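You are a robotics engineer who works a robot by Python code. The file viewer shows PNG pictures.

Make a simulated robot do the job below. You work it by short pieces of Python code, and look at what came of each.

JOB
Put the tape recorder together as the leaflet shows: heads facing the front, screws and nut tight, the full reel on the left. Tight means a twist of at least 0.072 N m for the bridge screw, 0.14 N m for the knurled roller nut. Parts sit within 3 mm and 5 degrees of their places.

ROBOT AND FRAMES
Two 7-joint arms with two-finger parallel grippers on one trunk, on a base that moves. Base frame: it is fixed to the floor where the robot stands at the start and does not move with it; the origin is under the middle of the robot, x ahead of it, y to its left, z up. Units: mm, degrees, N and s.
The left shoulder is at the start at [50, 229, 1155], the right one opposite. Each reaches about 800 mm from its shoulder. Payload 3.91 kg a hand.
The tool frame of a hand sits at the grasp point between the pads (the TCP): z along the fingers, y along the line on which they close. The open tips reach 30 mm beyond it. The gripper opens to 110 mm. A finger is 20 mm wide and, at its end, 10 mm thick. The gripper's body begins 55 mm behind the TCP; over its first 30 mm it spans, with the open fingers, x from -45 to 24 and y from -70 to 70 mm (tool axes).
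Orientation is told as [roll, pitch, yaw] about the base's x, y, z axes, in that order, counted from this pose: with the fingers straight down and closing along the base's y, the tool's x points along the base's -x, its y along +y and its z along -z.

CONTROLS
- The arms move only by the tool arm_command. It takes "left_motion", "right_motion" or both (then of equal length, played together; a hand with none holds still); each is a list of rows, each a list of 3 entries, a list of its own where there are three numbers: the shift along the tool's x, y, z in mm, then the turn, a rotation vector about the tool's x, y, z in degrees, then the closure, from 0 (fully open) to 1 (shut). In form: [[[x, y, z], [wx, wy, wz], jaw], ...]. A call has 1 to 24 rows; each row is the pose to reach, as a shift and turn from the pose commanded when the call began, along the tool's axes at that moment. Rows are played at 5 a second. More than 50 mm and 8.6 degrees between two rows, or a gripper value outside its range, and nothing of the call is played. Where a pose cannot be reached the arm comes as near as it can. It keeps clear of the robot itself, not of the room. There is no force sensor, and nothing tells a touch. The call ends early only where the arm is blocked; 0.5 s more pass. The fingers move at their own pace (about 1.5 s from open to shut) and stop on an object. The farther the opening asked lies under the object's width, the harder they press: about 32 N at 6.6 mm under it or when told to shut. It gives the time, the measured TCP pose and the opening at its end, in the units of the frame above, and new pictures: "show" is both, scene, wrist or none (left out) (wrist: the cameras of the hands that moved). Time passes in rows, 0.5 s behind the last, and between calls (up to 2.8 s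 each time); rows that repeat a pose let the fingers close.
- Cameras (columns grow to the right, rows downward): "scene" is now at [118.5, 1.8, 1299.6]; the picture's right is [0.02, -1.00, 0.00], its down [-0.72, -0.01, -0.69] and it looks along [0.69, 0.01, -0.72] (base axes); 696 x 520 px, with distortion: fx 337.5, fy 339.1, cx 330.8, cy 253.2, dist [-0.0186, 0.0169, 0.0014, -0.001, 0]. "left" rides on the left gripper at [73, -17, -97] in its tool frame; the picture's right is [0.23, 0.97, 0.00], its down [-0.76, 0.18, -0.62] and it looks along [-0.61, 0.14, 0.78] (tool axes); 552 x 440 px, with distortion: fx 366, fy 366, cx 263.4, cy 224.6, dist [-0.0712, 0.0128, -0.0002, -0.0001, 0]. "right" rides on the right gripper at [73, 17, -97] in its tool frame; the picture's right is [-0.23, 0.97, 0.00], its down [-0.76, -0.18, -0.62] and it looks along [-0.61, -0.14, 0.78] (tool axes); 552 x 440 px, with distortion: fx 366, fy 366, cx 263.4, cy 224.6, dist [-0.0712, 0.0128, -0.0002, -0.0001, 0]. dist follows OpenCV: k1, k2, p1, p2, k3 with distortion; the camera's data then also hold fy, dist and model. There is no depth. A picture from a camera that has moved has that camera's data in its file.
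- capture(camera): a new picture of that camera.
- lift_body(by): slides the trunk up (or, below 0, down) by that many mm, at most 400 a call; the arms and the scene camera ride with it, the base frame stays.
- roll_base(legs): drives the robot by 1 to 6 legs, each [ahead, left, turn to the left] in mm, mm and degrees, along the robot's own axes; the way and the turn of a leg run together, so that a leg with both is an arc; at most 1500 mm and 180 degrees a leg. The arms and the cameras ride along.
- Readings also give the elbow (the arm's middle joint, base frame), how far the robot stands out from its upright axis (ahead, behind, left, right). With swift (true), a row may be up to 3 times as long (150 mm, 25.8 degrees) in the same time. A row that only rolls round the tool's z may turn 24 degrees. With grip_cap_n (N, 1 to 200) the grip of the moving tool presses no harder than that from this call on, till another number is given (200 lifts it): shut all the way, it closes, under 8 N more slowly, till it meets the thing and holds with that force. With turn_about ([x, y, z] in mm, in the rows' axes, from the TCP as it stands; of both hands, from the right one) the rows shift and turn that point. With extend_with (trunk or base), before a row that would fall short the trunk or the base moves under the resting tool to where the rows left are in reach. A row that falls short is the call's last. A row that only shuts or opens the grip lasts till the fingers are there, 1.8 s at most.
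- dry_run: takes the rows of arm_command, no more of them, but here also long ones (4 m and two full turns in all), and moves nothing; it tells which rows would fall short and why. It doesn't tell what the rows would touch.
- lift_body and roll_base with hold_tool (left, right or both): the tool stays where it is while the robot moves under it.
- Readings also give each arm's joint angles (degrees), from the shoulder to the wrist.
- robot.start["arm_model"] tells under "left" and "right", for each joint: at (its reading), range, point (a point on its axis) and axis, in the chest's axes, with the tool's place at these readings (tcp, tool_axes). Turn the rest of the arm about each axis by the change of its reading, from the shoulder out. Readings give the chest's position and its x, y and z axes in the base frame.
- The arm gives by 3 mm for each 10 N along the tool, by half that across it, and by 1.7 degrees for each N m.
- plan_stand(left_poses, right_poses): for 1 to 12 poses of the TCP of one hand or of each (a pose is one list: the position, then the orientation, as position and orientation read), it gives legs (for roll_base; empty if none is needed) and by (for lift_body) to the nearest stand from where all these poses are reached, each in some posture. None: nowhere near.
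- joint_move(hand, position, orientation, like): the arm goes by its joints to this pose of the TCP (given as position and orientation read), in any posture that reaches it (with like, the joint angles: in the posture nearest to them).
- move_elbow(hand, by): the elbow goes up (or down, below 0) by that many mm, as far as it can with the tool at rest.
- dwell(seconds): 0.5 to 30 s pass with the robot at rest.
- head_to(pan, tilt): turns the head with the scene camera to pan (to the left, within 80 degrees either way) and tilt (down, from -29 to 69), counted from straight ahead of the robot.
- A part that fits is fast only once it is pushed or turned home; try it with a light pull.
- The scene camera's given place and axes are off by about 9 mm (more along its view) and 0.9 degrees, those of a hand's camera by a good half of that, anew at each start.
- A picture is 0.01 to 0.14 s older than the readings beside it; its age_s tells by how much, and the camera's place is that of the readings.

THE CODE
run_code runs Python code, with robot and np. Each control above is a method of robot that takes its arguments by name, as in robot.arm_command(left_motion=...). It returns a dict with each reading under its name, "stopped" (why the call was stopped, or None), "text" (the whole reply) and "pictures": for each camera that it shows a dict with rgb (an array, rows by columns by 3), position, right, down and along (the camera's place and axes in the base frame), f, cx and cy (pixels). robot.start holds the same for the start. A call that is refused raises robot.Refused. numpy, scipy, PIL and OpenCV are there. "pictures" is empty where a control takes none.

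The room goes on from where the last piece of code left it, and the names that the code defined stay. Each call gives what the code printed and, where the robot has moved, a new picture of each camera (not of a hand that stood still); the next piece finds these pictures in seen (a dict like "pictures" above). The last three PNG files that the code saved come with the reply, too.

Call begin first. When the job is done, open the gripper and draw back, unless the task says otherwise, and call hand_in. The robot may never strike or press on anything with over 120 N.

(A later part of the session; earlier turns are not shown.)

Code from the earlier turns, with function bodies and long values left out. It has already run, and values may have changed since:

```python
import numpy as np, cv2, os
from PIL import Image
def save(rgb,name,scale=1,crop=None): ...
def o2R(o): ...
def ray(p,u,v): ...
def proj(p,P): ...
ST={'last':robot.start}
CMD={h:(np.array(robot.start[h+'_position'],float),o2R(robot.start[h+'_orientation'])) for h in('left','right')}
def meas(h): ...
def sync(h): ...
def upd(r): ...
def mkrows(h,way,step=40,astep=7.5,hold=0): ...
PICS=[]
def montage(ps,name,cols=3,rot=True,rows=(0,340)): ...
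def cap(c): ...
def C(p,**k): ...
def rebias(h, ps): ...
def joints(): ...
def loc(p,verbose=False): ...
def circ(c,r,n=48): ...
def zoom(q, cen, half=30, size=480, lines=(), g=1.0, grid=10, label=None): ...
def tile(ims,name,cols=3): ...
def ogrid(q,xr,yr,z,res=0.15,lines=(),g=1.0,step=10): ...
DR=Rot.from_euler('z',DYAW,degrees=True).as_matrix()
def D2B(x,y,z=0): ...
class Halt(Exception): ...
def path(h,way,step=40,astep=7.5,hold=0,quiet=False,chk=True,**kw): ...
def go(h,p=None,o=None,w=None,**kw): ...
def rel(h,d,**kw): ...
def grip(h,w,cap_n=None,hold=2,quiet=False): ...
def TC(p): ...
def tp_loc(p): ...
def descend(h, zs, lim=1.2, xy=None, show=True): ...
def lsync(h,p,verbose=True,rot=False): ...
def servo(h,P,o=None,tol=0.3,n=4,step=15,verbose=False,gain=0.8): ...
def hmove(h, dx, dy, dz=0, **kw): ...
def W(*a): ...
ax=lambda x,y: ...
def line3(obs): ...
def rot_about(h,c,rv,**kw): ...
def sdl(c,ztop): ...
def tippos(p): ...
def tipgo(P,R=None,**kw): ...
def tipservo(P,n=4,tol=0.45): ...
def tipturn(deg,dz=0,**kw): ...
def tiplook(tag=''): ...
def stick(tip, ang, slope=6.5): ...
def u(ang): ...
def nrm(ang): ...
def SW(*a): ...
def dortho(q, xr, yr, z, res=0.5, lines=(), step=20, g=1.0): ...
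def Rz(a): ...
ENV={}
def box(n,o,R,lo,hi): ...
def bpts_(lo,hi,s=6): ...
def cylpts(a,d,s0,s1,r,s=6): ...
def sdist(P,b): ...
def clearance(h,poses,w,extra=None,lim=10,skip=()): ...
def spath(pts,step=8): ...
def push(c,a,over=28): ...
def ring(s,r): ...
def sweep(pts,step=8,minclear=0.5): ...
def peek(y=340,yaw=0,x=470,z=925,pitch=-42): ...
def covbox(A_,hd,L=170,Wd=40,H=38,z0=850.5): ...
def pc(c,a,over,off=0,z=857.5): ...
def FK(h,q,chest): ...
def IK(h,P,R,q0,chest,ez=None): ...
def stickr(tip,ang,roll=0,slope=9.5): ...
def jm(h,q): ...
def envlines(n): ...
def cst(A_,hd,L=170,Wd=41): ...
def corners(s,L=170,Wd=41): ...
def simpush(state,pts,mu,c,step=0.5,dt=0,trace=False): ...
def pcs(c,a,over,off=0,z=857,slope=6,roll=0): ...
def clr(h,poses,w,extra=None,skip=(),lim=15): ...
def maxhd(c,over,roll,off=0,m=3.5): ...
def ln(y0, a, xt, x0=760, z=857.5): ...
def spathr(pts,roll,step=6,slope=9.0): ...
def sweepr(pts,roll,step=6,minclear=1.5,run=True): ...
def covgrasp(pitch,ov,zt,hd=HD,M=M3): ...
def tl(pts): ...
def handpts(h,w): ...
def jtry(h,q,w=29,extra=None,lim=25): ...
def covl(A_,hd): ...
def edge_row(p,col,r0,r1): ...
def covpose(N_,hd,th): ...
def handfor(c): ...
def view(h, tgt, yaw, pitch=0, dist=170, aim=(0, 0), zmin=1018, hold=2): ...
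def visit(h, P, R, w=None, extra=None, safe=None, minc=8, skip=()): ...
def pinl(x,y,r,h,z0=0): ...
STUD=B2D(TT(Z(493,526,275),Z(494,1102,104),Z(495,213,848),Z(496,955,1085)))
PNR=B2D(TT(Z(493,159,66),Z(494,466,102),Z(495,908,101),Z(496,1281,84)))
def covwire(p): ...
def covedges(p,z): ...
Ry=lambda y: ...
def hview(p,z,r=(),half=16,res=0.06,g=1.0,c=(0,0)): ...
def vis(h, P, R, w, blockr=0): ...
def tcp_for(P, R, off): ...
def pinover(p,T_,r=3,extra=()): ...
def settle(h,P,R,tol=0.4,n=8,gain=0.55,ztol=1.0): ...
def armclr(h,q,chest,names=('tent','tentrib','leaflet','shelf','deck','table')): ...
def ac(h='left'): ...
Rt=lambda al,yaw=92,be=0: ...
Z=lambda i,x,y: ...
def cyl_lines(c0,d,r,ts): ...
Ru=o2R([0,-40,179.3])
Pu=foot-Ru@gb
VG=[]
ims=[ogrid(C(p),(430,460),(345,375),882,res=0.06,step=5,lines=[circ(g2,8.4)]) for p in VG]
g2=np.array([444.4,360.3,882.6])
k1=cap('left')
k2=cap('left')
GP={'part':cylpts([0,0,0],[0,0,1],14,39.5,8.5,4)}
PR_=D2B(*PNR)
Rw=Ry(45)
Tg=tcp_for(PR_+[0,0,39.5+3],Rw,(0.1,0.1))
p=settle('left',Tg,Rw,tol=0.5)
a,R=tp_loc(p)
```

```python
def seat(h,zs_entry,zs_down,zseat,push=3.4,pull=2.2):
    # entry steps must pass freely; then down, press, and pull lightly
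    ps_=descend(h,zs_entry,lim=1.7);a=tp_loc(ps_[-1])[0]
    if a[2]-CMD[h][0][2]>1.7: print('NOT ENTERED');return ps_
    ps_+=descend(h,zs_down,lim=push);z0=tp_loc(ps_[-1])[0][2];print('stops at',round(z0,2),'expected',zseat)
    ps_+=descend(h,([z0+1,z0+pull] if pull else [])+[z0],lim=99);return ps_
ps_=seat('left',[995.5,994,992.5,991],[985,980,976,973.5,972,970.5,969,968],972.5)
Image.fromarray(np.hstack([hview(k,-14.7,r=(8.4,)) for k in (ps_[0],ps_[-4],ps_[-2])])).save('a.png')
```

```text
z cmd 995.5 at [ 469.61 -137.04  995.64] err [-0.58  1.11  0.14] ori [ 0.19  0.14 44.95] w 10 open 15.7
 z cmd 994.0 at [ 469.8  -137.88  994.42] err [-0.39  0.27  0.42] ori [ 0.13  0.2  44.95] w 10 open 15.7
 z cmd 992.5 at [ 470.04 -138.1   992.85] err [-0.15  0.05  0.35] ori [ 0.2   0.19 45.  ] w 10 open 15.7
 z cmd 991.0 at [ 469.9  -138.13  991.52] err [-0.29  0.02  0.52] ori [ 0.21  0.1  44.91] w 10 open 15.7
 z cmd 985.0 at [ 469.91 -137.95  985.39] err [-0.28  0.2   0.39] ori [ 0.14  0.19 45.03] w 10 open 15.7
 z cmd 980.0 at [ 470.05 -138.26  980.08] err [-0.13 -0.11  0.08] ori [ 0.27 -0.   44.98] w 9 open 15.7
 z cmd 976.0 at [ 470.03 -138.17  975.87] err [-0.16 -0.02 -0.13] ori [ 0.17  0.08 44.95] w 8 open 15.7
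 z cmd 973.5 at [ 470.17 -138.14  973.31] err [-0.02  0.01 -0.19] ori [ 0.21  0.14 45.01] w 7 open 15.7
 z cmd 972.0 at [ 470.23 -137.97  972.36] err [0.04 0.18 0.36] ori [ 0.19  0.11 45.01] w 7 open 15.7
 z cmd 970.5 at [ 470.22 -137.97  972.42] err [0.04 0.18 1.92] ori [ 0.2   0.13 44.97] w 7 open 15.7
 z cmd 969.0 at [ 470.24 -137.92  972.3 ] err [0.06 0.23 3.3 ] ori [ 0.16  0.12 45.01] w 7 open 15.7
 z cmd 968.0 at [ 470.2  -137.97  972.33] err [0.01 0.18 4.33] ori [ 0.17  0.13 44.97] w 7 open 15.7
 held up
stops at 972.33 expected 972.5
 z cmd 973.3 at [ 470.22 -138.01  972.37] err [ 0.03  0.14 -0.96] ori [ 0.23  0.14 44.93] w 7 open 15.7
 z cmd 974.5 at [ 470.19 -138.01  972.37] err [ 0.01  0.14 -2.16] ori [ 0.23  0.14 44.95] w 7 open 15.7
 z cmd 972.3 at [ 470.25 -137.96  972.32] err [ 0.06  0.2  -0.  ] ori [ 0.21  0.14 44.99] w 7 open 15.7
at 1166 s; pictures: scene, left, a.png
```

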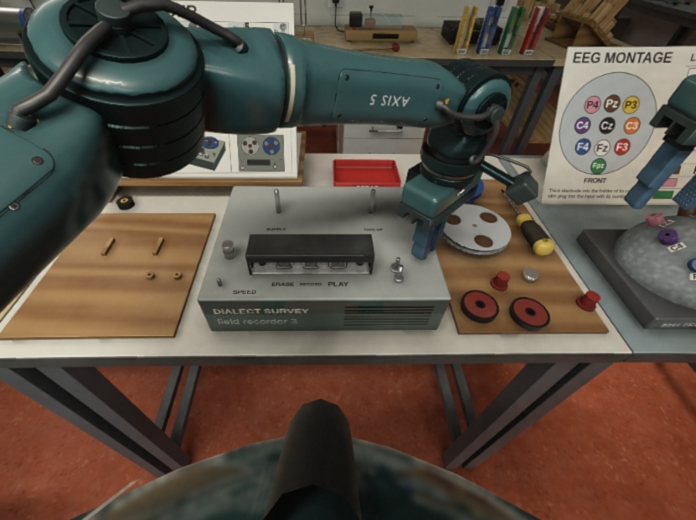

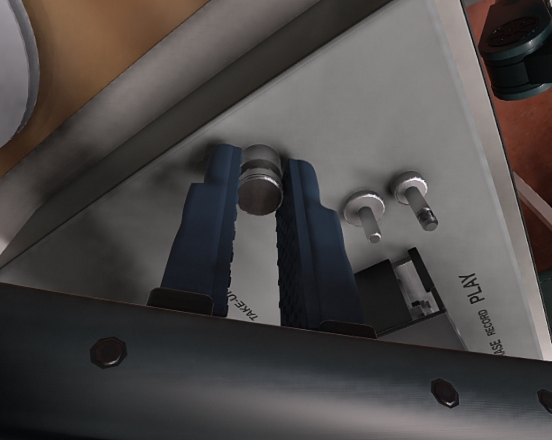

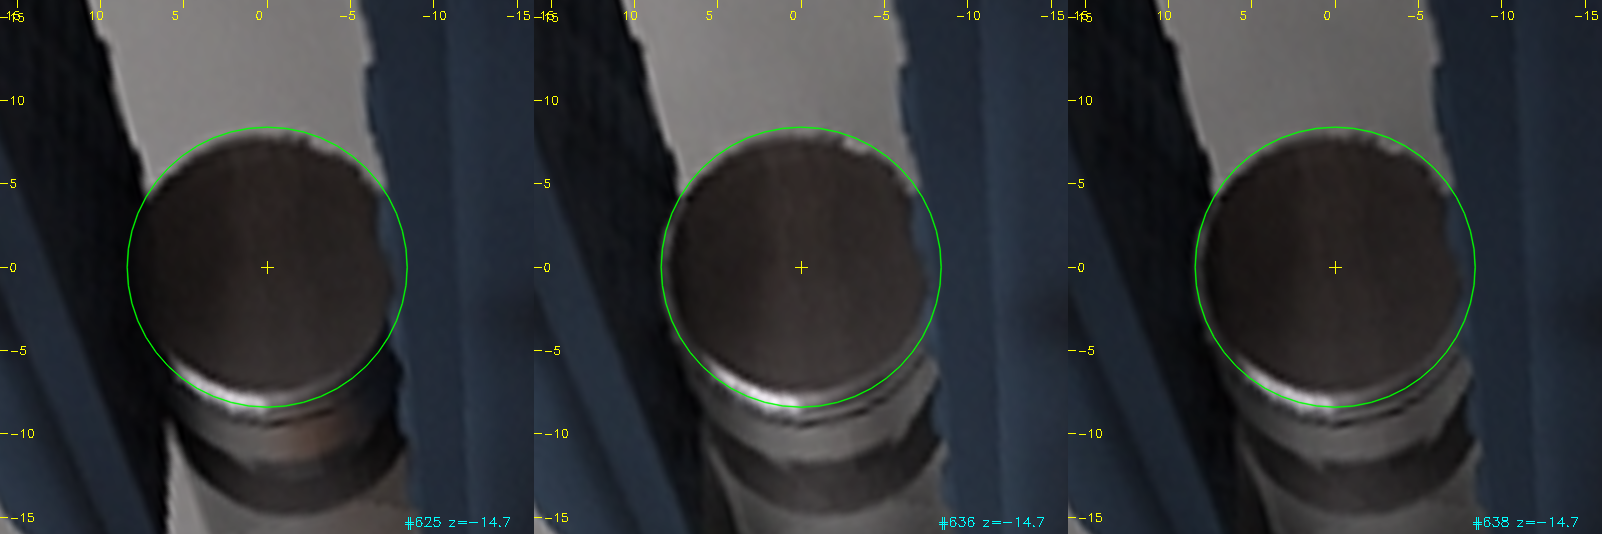

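```python
grip('left',32,hold=1,quiet=True);rel('left',[0,0,50],step=12,hold=1,quiet=True)
box('pinR',D2B(PNR[0],PNR[1],0),DR,[-8.5,-8.5,0],[8.5,8.5,25])
print(ENV['leaflet'])
p=visit('left',[520,230,1080],o2R([0,20,178]),w=110,safe=1060)
LF=[]
for P in ([650,300,1030],[650,170,1030],[640,400,1010]):
    LF.append(visit('left',P,o2R([0,92,180]),minc=12));ac()
for i,p in enumerate(LF): save(p['rgb'][:330],'abc'[i]+'.png',2.4)
```

```text
(array([683. , 491.5, 915.5]), array([[ 0.87, -0.03,  0.49],
       [ 0.03,  1.  ,  0.01],
       [-0.49,  0.  ,  0.87]]), array([   0., -423.,   -5.]), array([  6.,   0., 302.]))
Traceback (most recent call last):
  File "code220", line 7, in <module>
    LF.append(visit('left',P,o2R([0,92,180]),minc=12));ac()
              ~~~~~^^^^^^^^^^^^^^^^^^^^^^^^^^^^^^^^^^
  File "code182", line 26, in visit
    if c_[0]<minc: raise Halt('clearance %s'%(c_,))
                   ^^^^^^^^^^^^^^^^^^^^^^^^^^^^^^^^
Halt: clearance (5.8, ('wrist', 'leaflet'))
at 1173 s; pictures: scene, left
```

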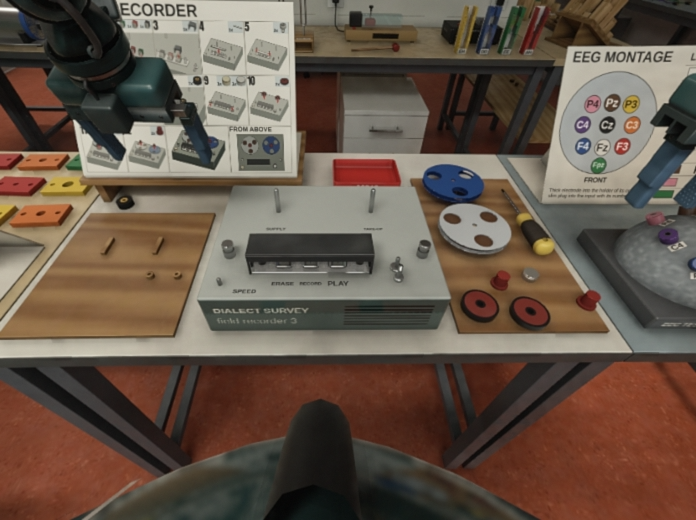

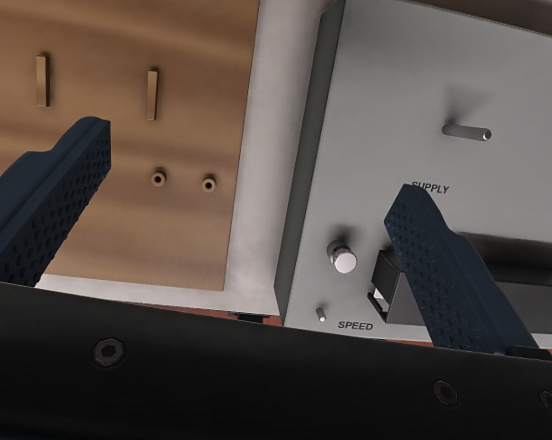

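```python
LF=[]
for P in ([665,260,1060],[640,330,1000],[640,170,1000]):
    LF.append(visit('left',P,o2R([0,80,178]),minc=12));ac()
for i,p in enumerate(LF): save(p['rgb'][:320],'abc'[i]+'.png',2.6)
```

```text
Traceback (most recent call last):
  File "code221", line 3, in <module>
    LF.append(visit('left',P,o2R([0,80,178]),minc=12));ac()
              ~~~~~^^^^^^^^^^^^^^^^^^^^^^^^^^^^^^^^^^
  File "code182", line 27, in visit
    path(h,way,hold=2,quiet=True);return cap(h)
    ~~~~^^^^^^^^^^^^^^^^^^^^^^^^^
  File "code26", line 13, in path
    if not ok: raise Halt('dry run: '+t)
               ^^^^^^^^^^^^^^^^^^^^^^^^^
Halt: dry run: left hand would fall short: row 8, 9, 10 (row 8: joint 5 at its end (1 is at the shoulder); short by 18.0 mm and 7.0 degrees; another posture of the arm reaches the last pose; with extend_with the robot looks for a place from which the rows are in reach)
at 1173 s; pictures: scene
```

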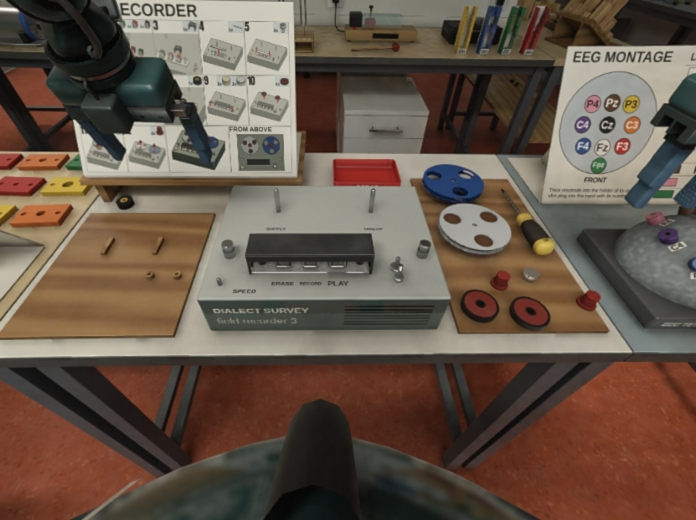

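```python
Lo,LRm,_,_=ENV['leaflet']
def leaf(q,yr,zr,res=0.1):
    ys=np.arange(yr[0],yr[1],-res);zs=np.arange(zr[1],zr[0],-res);Y,Zz=np.meshgrid(ys,zs)
    P=Lo+np.stack([0*Y,Y,Zz],-1).reshape(-1,3)@LRm.T;uv=proj(q,P).reshape(*Y.shape,2).astype(np.float32)
    return cv2.remap(q['rgb'],uv[...,0],uv[...,1],cv2.INTER_CUBIC)
def bestview(y,z):
    X=Lo+LRm@[0,y,z];out=[]
    for k in PICS:
        if k['cam']!='left' or k['open']<60: continue
        q=C(k);d=X-np.array(q['position'])
        if d@np.array(q['along'])<30: continue
        u_,v_=proj(q,X)
        if 130<u_<380 and 60<v_<240: out.append((round(np.linalg.norm(d)/abs(LRm[:,0]@d/np.linalg.norm(d))**0.5),k['id']))
    return sorted(out)[:3]
for y,z in ((-210,140),(-295,140),(-380,140),(-42,50),(-125,50),(-230,50),(-350,50)): print(y,z,bestview(y,z))
```

```text
-210 140 [(268, 2), (294, 5), (437, 0)]
-295 140 [(273, 3), (447, 0)]
-380 140 [(302, 4)]
-42 50 []
-125 50 [(286, 5), (452, 0)]
-230 50 [(303, 4), (303, 5), (438, 0)]
-350 50 [(293, 4)]
at 1173 s; pictures: none, as the robot has not moved
```

```python
LF={}
for nm,(y,z) in (('8',(-215,140)),('9',(-330,140)),('F',(-300,45)),('11',(-85,45))):
    X=Lo+LRm@[0,y,z];done=False
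    for dist in (165,180,200,225):
        P,R=view('left',X,0,-32,dist=dist,aim=(0,60),zmin=0)
        if clr('left',[(P,R,0)],110,lim=15)[0]>=12:
            try: LF[nm]=visit('left',P,R,minc=8,safe=1070 if nm=='8' else None);print(nm,dist,np.round(P));done=True;break
            except Halt as e: print(nm,dist,str(e)[:100])
ac()
Image.fromarray(np.hstack([leaf(C(LF['8']),(-165,-260),(92,185),0.13),leaf(C(LF['9']),(-250,-420),(92,185),0.13)[:, :1310]])).resize((1600,560)).save('a.png')
Image.fromarray(leaf(C(LF['F']),(-165,-420),(0,95),0.17)).save('b.png');Image.fromarray(leaf(C(LF['11']),(0,-175),(0,95),0.13)).save('c.png')
```

```text
8 165 [ 719.  272. 1068.]
9 165 [ 723.  157. 1068.]
F 165 [675. 186. 985.]
11 165 [669. 401. 985.]
arm (39, 'elbow', 'tent') elbow [270.4, 444.3, 1189.2] j [102.0, 47.2, -114.1, 62.1, -83.9, 49.4, -164.2]
at 1184 s; pictures: scene, left, a.png, b.png, c.png
```

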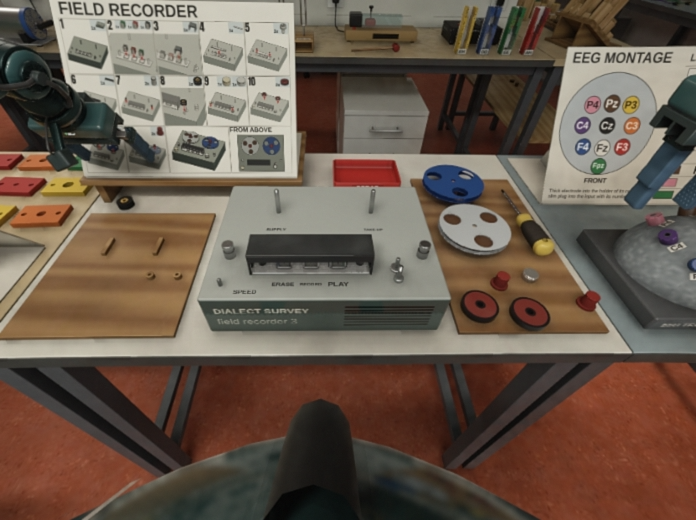

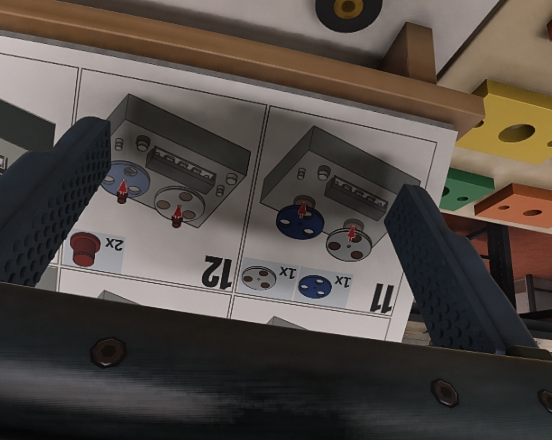

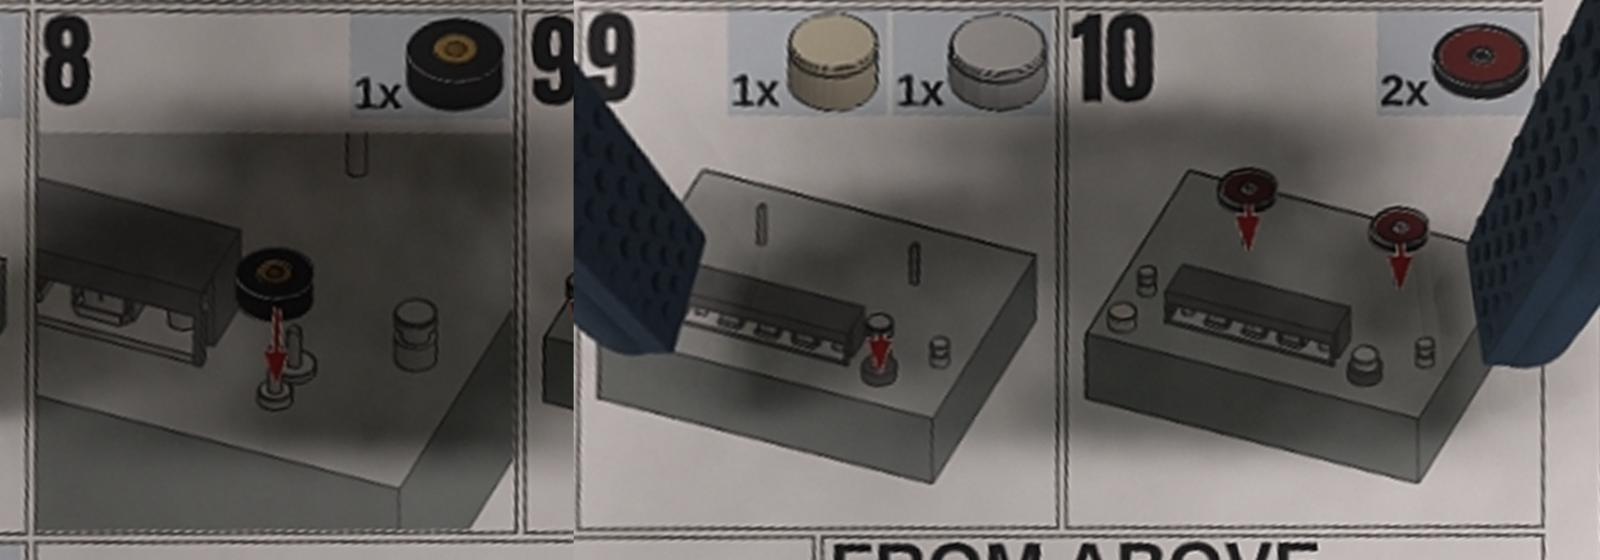

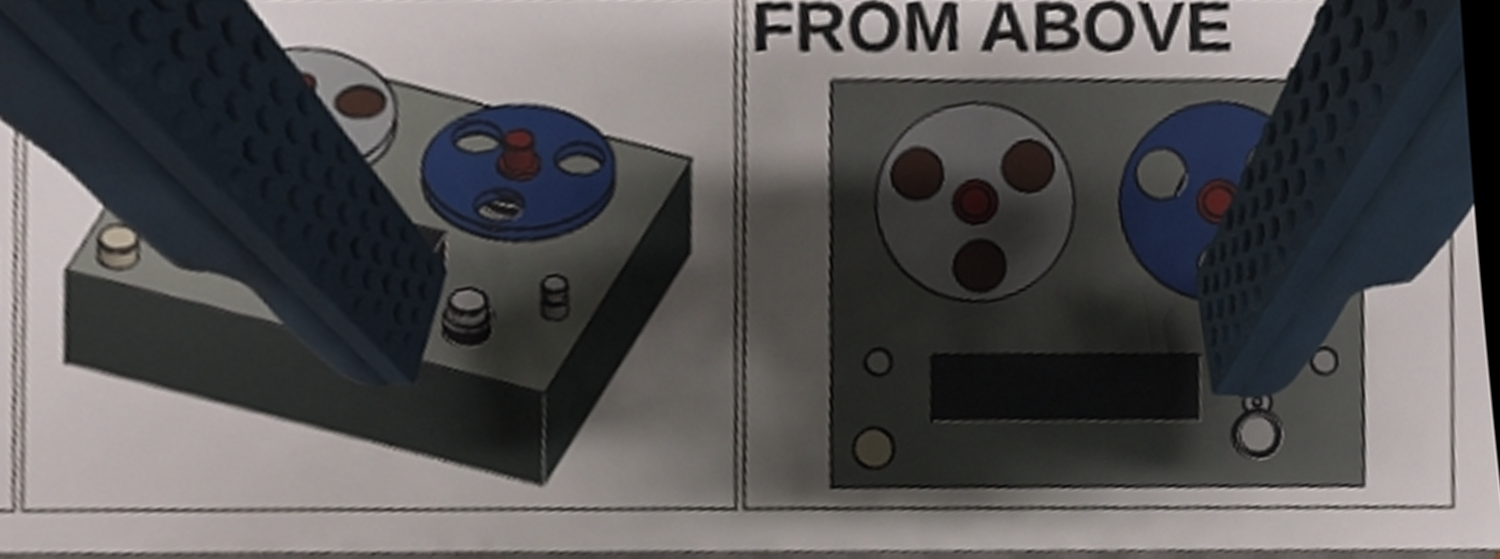

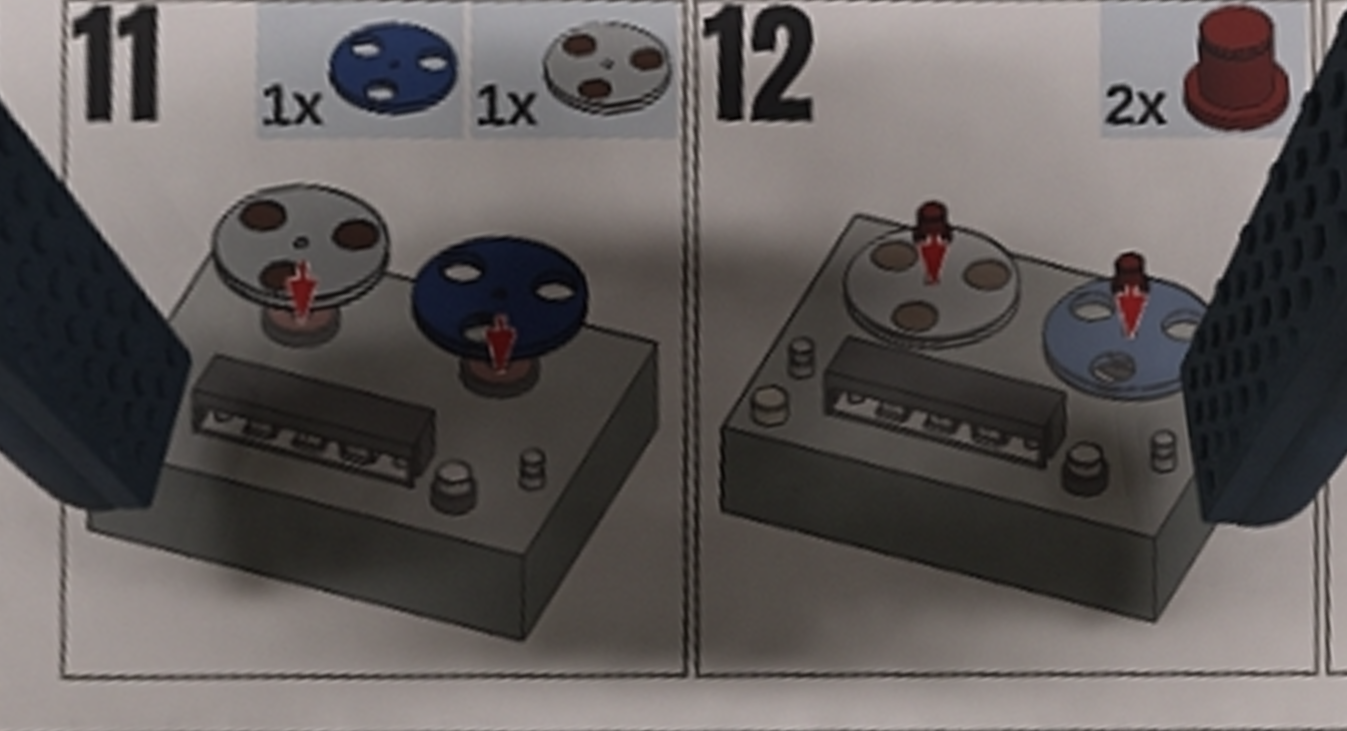

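```python
RC=np.array([675,428,864.]);VG=[]
go('left',[600,370,1000],[0,-15,20],quiet=True)
p=visit('left',[560,360,990],o2R([0,20,175]),w=56);ac()
for P,o in (([625,425,925],[0,45,180]),([630,400,920],[0,42,205])):
    VG.append(visit('left',P,o2R(o),minc=10));ac()
ims=[zoom(C(p),RC,half=55,size=660,g=0.5,lines=[circ(RC,15.5),circ([RC[0],RC[1],850.5],15.5)]) for p in VG];tile(ims,'a.png',cols=2)
```

```text
arm (73, 'fore', 'tent') elbow [222.6, 479.7, 1219.4] j [115.6, 56.9, -123.5, 88.6, -84.2, 60.6, 24.4]
arm (10, 'fore', 'tent') elbow [219.1, 488.6, 1170.4] j [100.8, 60.4, -123.0, 81.3, -108.3, 26.9, 37.8]
Traceback (most recent call last):
  File "code224", line 5, in <module>
    VG.append(visit('left',P,o2R(o),minc=10));ac()
              ~~~~~^^^^^^^^^^^^^^^^^^^^^^^^^
  File "code182", line 26, in visit
    if c_[0]<minc: raise Halt('clearance %s'%(c_,))
                   ^^^^^^^^^^^^^^^^^^^^^^^^^^^^^^^^
Halt: clearance (7.2, ('finger', 'shelf'))
at 1192 s; pictures: scene, left
```

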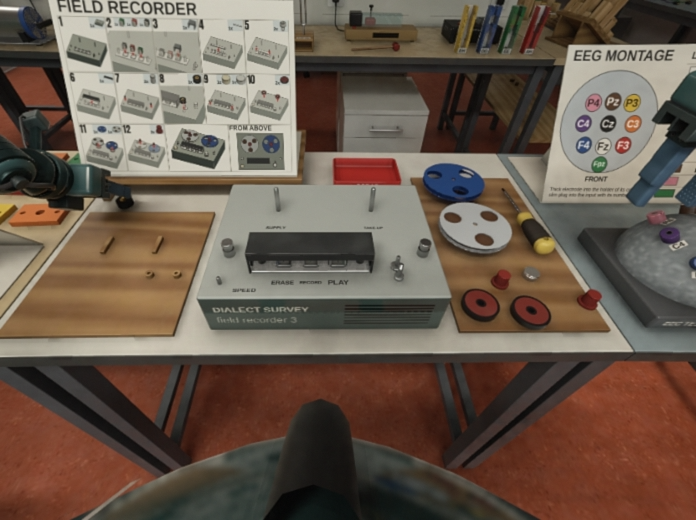

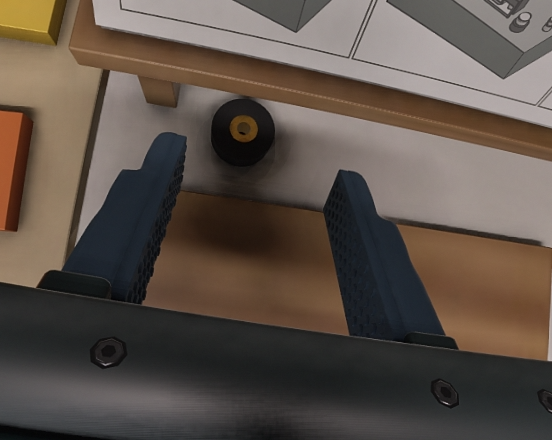

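```python
pv=VG[0]
def armpath(h,poses):
    q=np.array(ST['last'][h+'_joint angles']);ch=np.array(ST['last']['chest position']);out=(1e9,)
    for i in sorted(set(np.linspace(0,len(poses)-1,min(len(poses),14)).round().astype(int))):
        q,e,el=IK(h,poses[i][0],poses[i][1],q,ch);out=min(out,armclr(h,q,ch)+(int(i),))
    return out
ch=np.array(ST['last']['chest position']);qn=ST['last']['left_joint angles']
for ez in (1170,1200,1230,1260):
    q_,e,el=IK('left',*CMD['left'],qn,ch,ez);print(np.round(q_),np.round(el),armclr('left',q_,ch))
r=upd(robot.move_elbow(hand='left',by=50));ac();print(meas('left')[0],CMD['left'][0])
im=ogrid(C(pv),(650,700),(403,453),864,res=0.07,step=5,g=0.45);Image.fromarray(im).save('a.png')
```

```text
[ 101.   60. -123.   80. -108.   27.   37.] [ 218.  488. 1170.] (9, 'fore', 'tent')
[ 111.   55. -140.   80. -104.   20.   42.] [ 230.  476. 1200.] (13, 'fore', 'tent')
[ 117.   49. -155.   80. -101.   12.   48.] [ 245.  455. 1230.] (23, 'fore', 'tent')
[ 122.   39. -170.   80. -122.    1.   83.] [ 267.  420. 1260.] (39, 'fore', 'tent')
arm (15, 'fore', 'tent') elbow [237.2, 472.4, 1210.7] j [112.5, 53.6, -144.9, 81.1, -105.3, 17.0, 46.4]
[622.5 425.1 923.8] [625. 425. 925.]
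at 1193 s; pictures: scene, a.png
```

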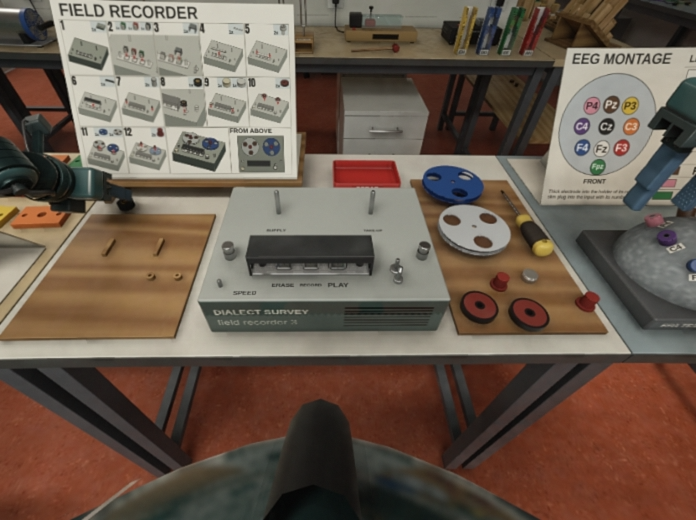

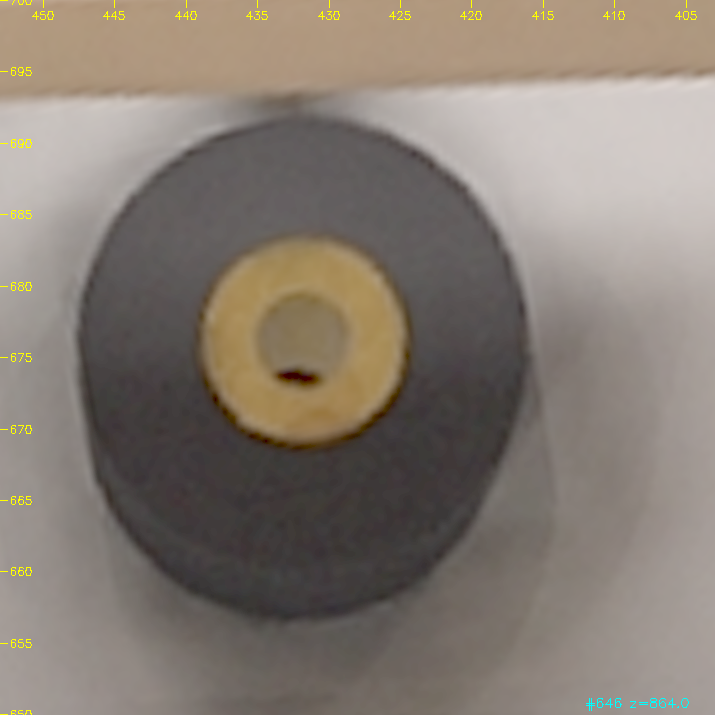

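```python
del ENV['roller']
RC=np.array([676.2,431.8,864.]);sync('left')
ch=np.array(ST['last']['chest position']);qn=ST['last']['left_joint angles']
def rgrasp(pitch,hd):
    R=o2R([0,pitch,180+hd]);tip=np.r_[RC[:2]+2.0*u(hd)[:2],852.3+10*np.sin(np.radians(pitch))];return tip-30*R[:,2],R
for pitch in (25,30,35,40):
    o=[]
    for hd in (0,10,20,30):
        P,R=rgrasp(pitch,hd);q_,e,el=IK('left',P,R,qn,ch,1190)
        o.append((hd,clr('left',[(P,R,0)],44,lim=15,skip=('table',)),armclr('left',q_,ch)[0],round(e)))
    print(pitch,o)
```

```text
25 [(0, (4.7, ('finger', 'footL')), 60, 0), (10, (1.1, ('finger', 'shelf')), 60, 0), (20, (-3.4, ('finger', 'shelf')), 58, 0), (30, (-5.8, ('finger', 'shelf')), 54, 0)]
30 [(0, (4.7, ('finger', 'footL')), 38, 0), (10, (4.3, ('finger', 'shelf')), 43, 0), (20, (-0.5, ('finger', 'shelf')), 53, 0), (30, (-4.9, ('finger', 'shelf')), 61, 0)]
35 [(0, (4.7, ('finger', 'footL')), 27, 0), (10, (5.2, ('finger', 'footL')), 34, 0), (20, (1.5, ('finger', 'shelf')), 45, 0), (30, (-2.5, ('finger', 'shelf')), 60, 0)]
40 [(0, (4.7, ('finger', 'footL')), 22, 0), (10, (5.7, ('finger', 'footL')), 29, 0), (20, (4.4, ('finger', 'shelf')), 41, 0), (30, (-0.9, ('finger', 'shelf')), 57, 0)]
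at 1193 s; pictures: none, as the robot has not moved
```

```python
Pg,Rg=rgrasp(31,4)
wy=[(Pg-45*Rg[:,2]+[-8,0,0],Rg,None),(Pg-22*Rg[:,2]+[-3,0,0],Rg,None),(Pg,Rg,None)]
ps_=mkrows('left',wy,step=6);print(clr('left',ps_,42,lim=12,skip=('table',)),armpath('left',ps_))
grip('left',42,hold=1,quiet=True)
path('left',wy[:1],step=15,hold=2);ac();k=[cap('left')]
path('left',wy[1:2],step=8,hold=2);ac();k.append(cap('left'));rebias('left',k)
ims=[ogrid(C(p),(650,700),(403,453),864,res=0.1,step=5,g=0.45,lines=[circ(RC,15.7)]) for p in k];tile(ims,'a.png',cols=2)
```

```text
(5.0, ('finger', 'footL')) (18, 'elbow', 'tent', 9)
left pos [633.1 428.6 922.4] ori [  -0.3   30.9 -175.8] open 42.5 err [ 1.44 -0.64  0.66] t 1195.8 stopped None
arm (27, 'fore', 'tent') elbow [259.7, 452.0, 1203.2] j [108.9, 48.1, -137.5, 68.9, -76.6, 35.6, 22.1]
left pos [651.  431.1 903.9] ori [  -0.2   31.1 -175.8] open 42.5 err [2.52 1.03 1.88] t 1197.1 stopped None
arm (18, 'elbow', 'tent') elbow [274.9, 446.4, 1175.2] j [99.4, 46.7, -127.5, 61.4, -79.0, 37.1, 19.1]
rebias [1.38 0.28 2.  ] [0.18 0.05 0.32]
at 1197 s; pictures: scene, left, a.png
```

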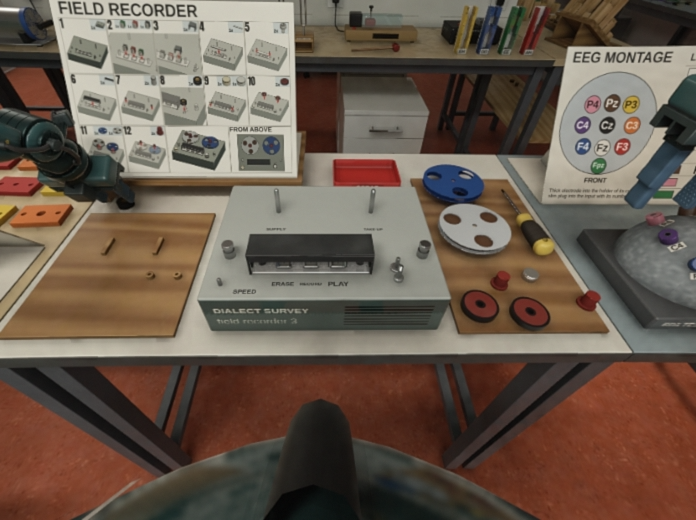

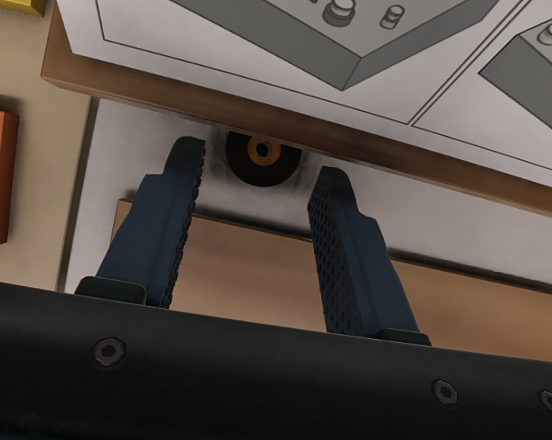

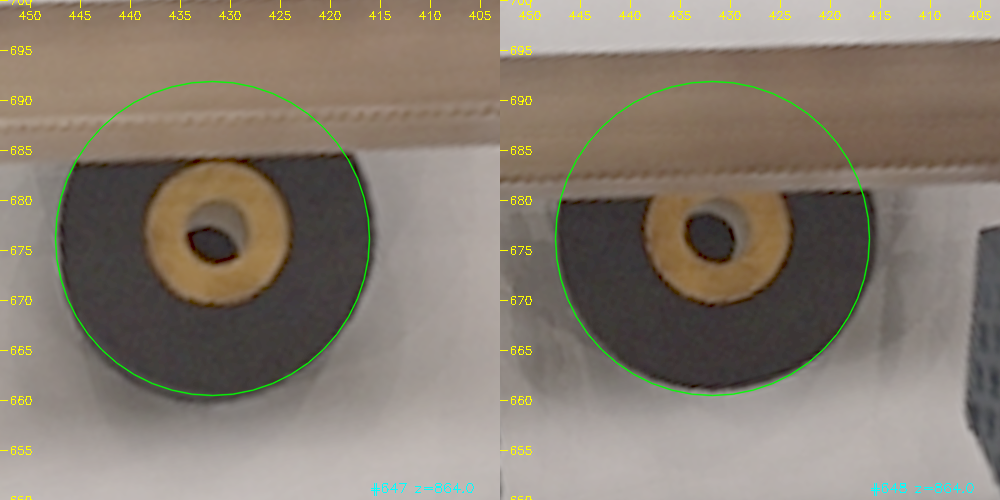

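```python
Pc,Rc_=CMD['left']
r=upd(robot.move_elbow(hand='left',by=25));ac();print(meas('left')[0]-Pc)
RC=np.array([676.8,431.3,864.]);Pg,Rg=rgrasp(31,4)
go('left',Pg-8*Rg[:,2],Rg,step=6,hold=1);ac()
go('left',Pg,step=4,hold=2);assert ac()>8
grip('left',0,18,hold=5);k1=cap('left');assert 28<k1['open']<34
rb=Rg.T@(np.array([RC[0],RC[1],850.5])-Pg);rd=Rg.T@[0,0,1.]
GP={'part':cylpts(rb,rd,0,13.5,15.8,4)}
wy=[(Pg+[-3,0,5],Rg,None),(Pg+[-20,-3,16],Rg,None),(Pg+[-50,-40,35],Rg,None)]
ps_=mkrows('left',wy,step=6);print(clr('left',ps_,31,GP,lim=12,skip=('table',)),armpath('left',ps_))
path('left',wy,step=8,hold=1);ac();k2=cap('left')
Image.fromarray(zoom(TC(k2),rb+rd*7,half=70,size=560,grid=0,g=0.5,lines=cyl_lines(rb,rd,15.75,(0,13.5)))).save('a.png')
```

```text
arm (29, 'elbow', 'tent') elbow [280.6, 430.9, 1195.6] j [104.2, 43.5, -139.0, 61.4, -69.0, 32.4, 16.8]
[1.44 0.85 0.08]
left pos [658.8 430.9 888.8] ori [  -0.1   30.9 -176.3] open 42.5 err [-0.47  0.83 -1.22] t 1199.1 stopped None
arm (22, 'elbow', 'tent') elbow [285.6, 427.6, 1173.2] j [98.9, 42.6, -133.0, 56.5, -70.0, 33.8, 14.0]
left pos [664.2 430.5 882.3] ori [  -0.1   30.9 -176.3] open 42.5 err [ 0.82  0.14 -0.87] t 1200.0 stopped None
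arm (19, 'elbow', 'tent') elbow [288.6, 429.4, 1160.0] j [95.6, 42.5, -128.5, 53.9, -72.0, 35.0, 13.1]
left pos [664.2 430.5 882.5] ori [  -0.1   30.9 -176.3] open 31.1 err [ 0.82  0.14 -0.67] t 1201.9 stopped None
(7.0, ('part', 'matL')) (18, 'elbow', 'tent', 0)
left pos [613.9 390.4 917.7] ori [  -0.1   30.9 -176.3] open 31.1 err [ 0.52  0.04 -0.47] t 1204.5 stopped None
arm (30, 'elbow', 'tent') elbow [247.0, 468.8, 1179.3] j [100.6, 53.8, -120.4, 78.8, -97.8, 43.3, 35.8]
at 1205 s; pictures: scene, left, a.png
```

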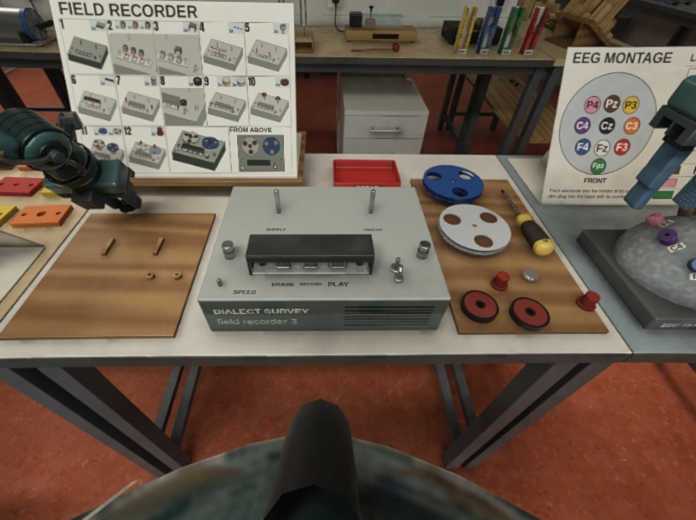

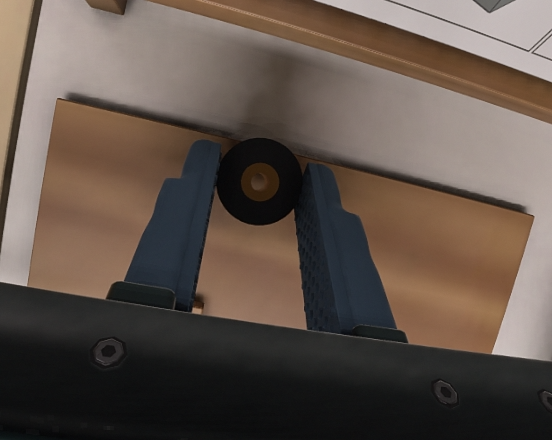

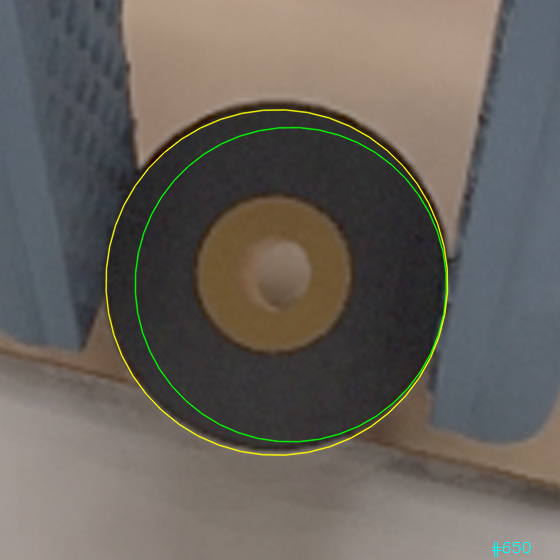

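```python
def hubc(p):
    # centre of the brass hub, in pixels, by its colour
    im=cv2.resize(p['rgb'][140:225,220:305],None,fx=6,fy=6,interpolation=cv2.INTER_CUBIC).astype(float);s=im[...,0]-im[...,2]
    m=(s>0.5*np.percentile(s[150:350,150:350],75)).astype(np.uint8);n,lab,st_,ce=cv2.connectedComponentsWithStats(m);i=lab[250,170] if lab[250,170] else 1+st_[1:,4].argmax()
    cnt=max(cv2.findContours((lab==i).astype(np.uint8),cv2.RETR_EXTERNAL,cv2.CHAIN_APPROX_NONE)[0],key=len);(cx,cy),(a,b),an=cv2.fitEllipse(cnt)
    return 220+(cx+0.5)/6-0.5,140+(cy+0.5)/6-0.5,a/6,b/6
hc_=hubc(k2);print(hc_)
o_,d_=ray(TC(k2),hc_[0],hc_[1]);top=rb+rd*13.5;top=o_+d_*((top-o_)@rd)/(d_@rd);rb=top-rd*13.5;print('roller top in tool',top,'bottom',rb,'hub dia',hc_[2]*np.linalg.norm(top-o_)/366)
GP={'part':cylpts(rb,rd,0,13.5,15.8,4)}
Rw=o2R([0,31,182]);ST_=D2B(*STUD)
Pst=lambda dz:ST_+[0,0,dz]-Rw@rb
print(Pst(3),vis('left',Pst(3),Rw,31,16),vis('left',Pst(-23),Rw,31,16),clr('left',[(Pst(-23.3),Rw,0)],42,lim=15))
go('left',[540,300,1060],[0,25,183],quiet=True);ac()
p=visit('left',Pst(22),Rw,extra=GP,safe=1060,minc=6);joints();loc(p,True);lsync('left',p)
```

```text
(259.6520309448242, 181.570432027181, 38.029980977376304, 38.389241536458336)
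roller top in tool [ 1.21  0.16 23.09] bottom [-5.74  0.16 34.66] hub dia 14.01909737935332
[409.06 -96.79 997.78] ['PLAY3'] ['PLAY3'] (3.8, ('finger', 'bridge'))
arm (118, 'elbow', 'tent') elbow [217.0, 475.9, 1239.4] j [120.4, 55.7, -115.8, 100.3, -92.0, 69.2, 47.2]
left [118.3, -5.4, -108.0, 101.1, -95.9, 73.9, 109.5] elbow [323.4, 181.0, 1292.2]
right [107.5, 67.3, -89.1, 95.8, -81.2, 106.2, 27.7] elbow [182.7, -508.4, 1191.9]
chest [-0.1, 0.9, 1151.7]
loc 651 ['PLAY', 'PLAY_l', 'PLAY_r', 'RECORD_r'] [-0.72 -0.9  -0.53] chi2 7.9
loc tool [ 406.79  -95.69 1016.9 ] [   0.27   30.91 -178.  ] words 4 err [-2.27  1.11  0.12] [-0.23  0.08 -0.14]
at 1209 s; pictures: scene, left
```

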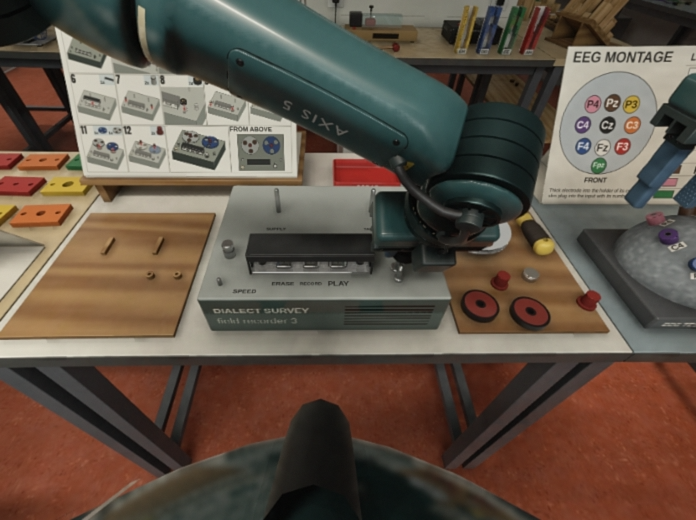

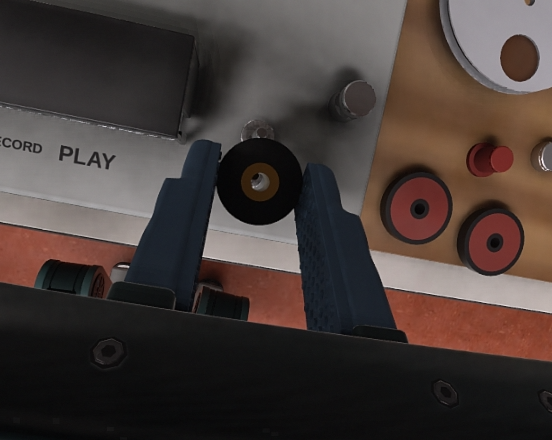

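```python
p=servo('left',Pst(2.5),Rw,n=2);p=settle('left',Pst(2.5),Rw,tol=0.45)
def borev(p):
    a,R=tp_loc(p);return zoom(loc(p),a+R@rb,half=25,size=500,g=0.6,grid=0,lines=[circ(ST_,2.2),circ(a+R@rb,3.15),circ(a+R@(rb+13.5*rd),3.15)])
Image.fromarray(np.hstack([borev(p),zoom(loc(p),tp_loc(p)[0]+tp_loc(p)[1]@rb,half=25,size=500,g=0.6,grid=0)])).save('a.png')
```

```text
servo n 2 at [408.53 -96.62 997.8 ] err [-0.53  0.17  0.52] rot [-0.18  0.07 -0.07] words 3
settle 4 err [-0.29  0.28 -0.42] words 3
at 1213 s; pictures: scene, left, a.png
```

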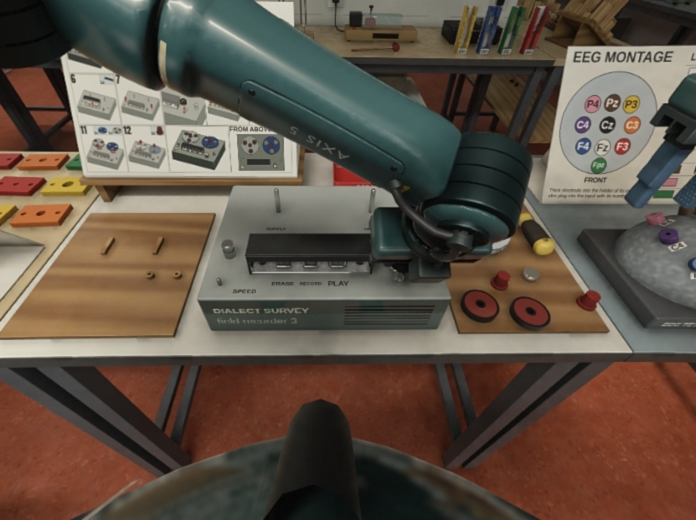

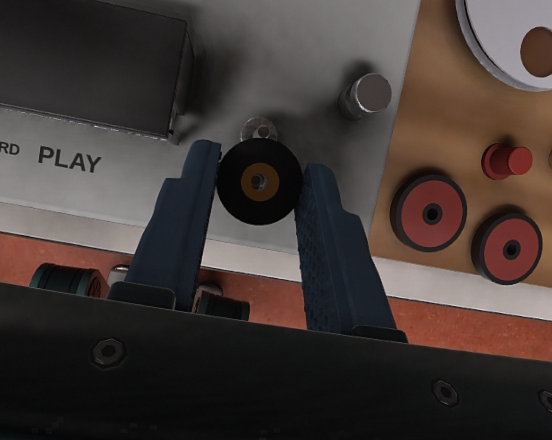

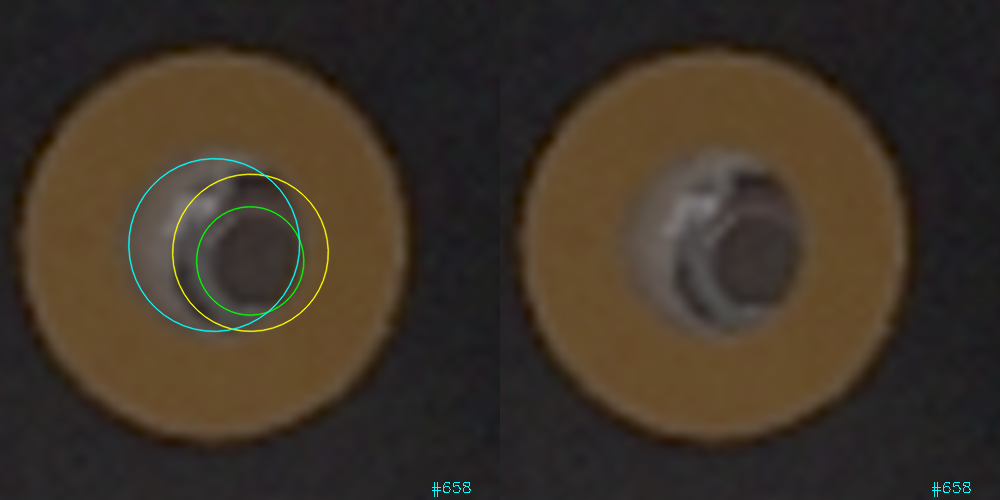

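```python
z0=Pst(0)[2];print(z0)
ps_=seat('left',[z0+1,z0-0.7,z0-2.2,z0-4],[z0-9,z0-14,z0-19,z0-21.5,z0-23,z0-24.5,z0-26,z0-27],z0-23.3,push=3.0)
print([np.round(hubc(k)[:2],1) for k in (ps_[0],ps_[-4],ps_[-2],ps_[-1])])
```

```text
994.7797636263009
 z cmd 995.8 at [408.58 -96.64 995.14] err [-0.47  0.15 -0.64] ori [   0.14   30.87 -178.02] w 3 open 31.1
 z cmd 994.1 at [408.7  -96.7  994.44] err [-0.35  0.09  0.36] ori [   0.21   30.91 -177.99] w 3 open 31.1
 z cmd 992.6 at [408.35 -97.   993.45] err [-0.71 -0.21  0.87] ori [   0.23   31.26 -177.94] w 3 open 31.1
 z cmd 990.8 at [408.86 -97.22 990.97] err [-0.2  -0.43  0.19] ori [   0.15   30.95 -177.99] w 3 open 31.1
 z cmd 985.8 at [408.93 -96.81 985.09] err [-0.13 -0.01 -0.69] ori [   0.19   30.89 -177.95] w 3 open 31.1
 z cmd 980.8 at [408.67 -96.58 980.88] err [-0.39  0.21  0.1 ] ori [   0.19   31.07 -177.93] w 3 open 31.1
 z cmd 975.8 at [408.72 -96.83 976.01] err [-0.33 -0.04  0.23] ori [   0.08   30.9  -178.11] w 3 open 31.1
 z cmd 973.3 at [408.52 -96.51 973.54] err [-0.54  0.29  0.26] ori [   0.24   31.16 -177.94] w 3 open 31.1
 z cmd 971.8 at [408.63 -96.68 972.54] err [-0.43  0.12  0.76] ori [   0.35   31.14 -177.85] w 3 open 31.1
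 z cmd 970.3 at [408.47 -96.67 971.69] err [-0.58  0.13  1.41] ori [   0.26   31.26 -177.94] w 3 open 31.1
 z cmd 968.8 at [408.57 -96.93 972.05] err [-0.48 -0.14  3.27] ori [   0.19   31.31 -177.89] w 3 open 31.1
 held up
stops at 972.05 expected 971.479763626301
 z cmd 973.1 at [408.72 -96.91 971.82] err [-0.33 -0.12 -1.23] ori [  -0.03   31.06 -177.96] w 3 open 31.1
 z cmd 974.3 at [408.61 -96.96 972.02] err [-0.45 -0.16 -2.23] ori [  -0.05   31.01 -178.07] w 3 open 31.1
 z cmd 972.1 at [408.43 -96.81 972.18] err [-0.63 -0.02  0.13] ori [   0.24   31.14 -178.03] w 3 open 31.1
[array([259.6, 181.5]), array([259.7, 181.6]), array([259.6, 181.6]), array([259.7, 181.5])]
at 1220 s; pictures: scene, left
```

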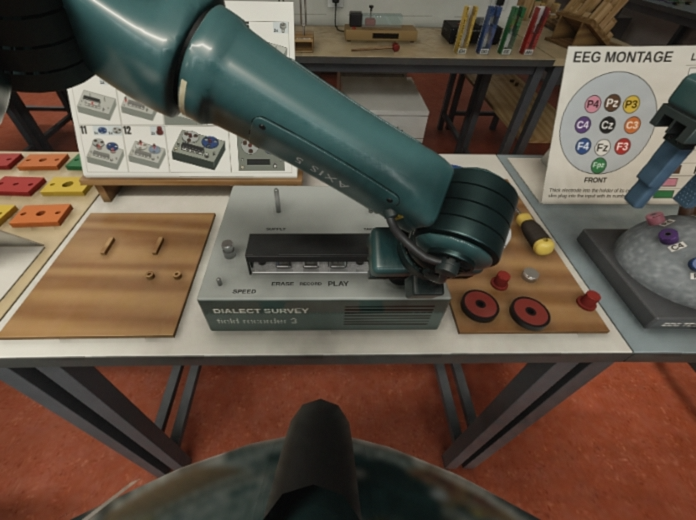

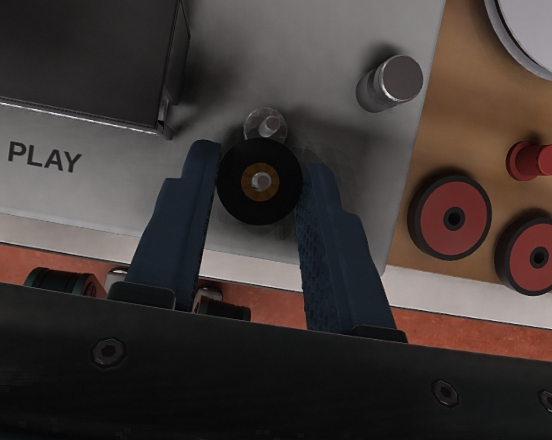

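```python
grip('left',38,hold=1,quiet=True);P0_,Rn=CMD['left'];go('left',P0_-45*Rn[:,2],step=10,hold=1,quiet=True)
box('stud',D2B(STUD[0],STUD[1],0),DR,[-16,-16,0],[16,16,30])
k=cap('left')
go('right',[420,-470,1130],[0,0,-178],quiet=True)
VM=[]
for P,o in (([470,-170,1040],[0,-5,262]),([520,-150,1040],[0,-25,290]),([450,-210,1030],[0,-25,335])):
    try: VM.append(visit('left',P,o2R(o),w=110,minc=10));print(ST['last']['left_joint angles'])
    except Halt as e: print(P,o,str(e)[:160])
montage([k]+VM,'a.png',cols=2,rows=(0,340))
```

```text
[105.3, -19.0, -99.2, 47.3, -67.2, 85.5, 147.1]
[109.1, -4.7, -108.2, 63.6, -60.5, 56.9, 172.2]
[450, -210, 1030] [0, -25, 335] dry run: left hand would fall short: row 5, 6, 7, 8, 9, 10, 11, 12, 13, 14, 15, 16, 17, 18, 19, 20 (row 5: joint 2 at its end (1 is at the shoulder); short by 4
at 1228 s; pictures: scene, right, left, a.png
```

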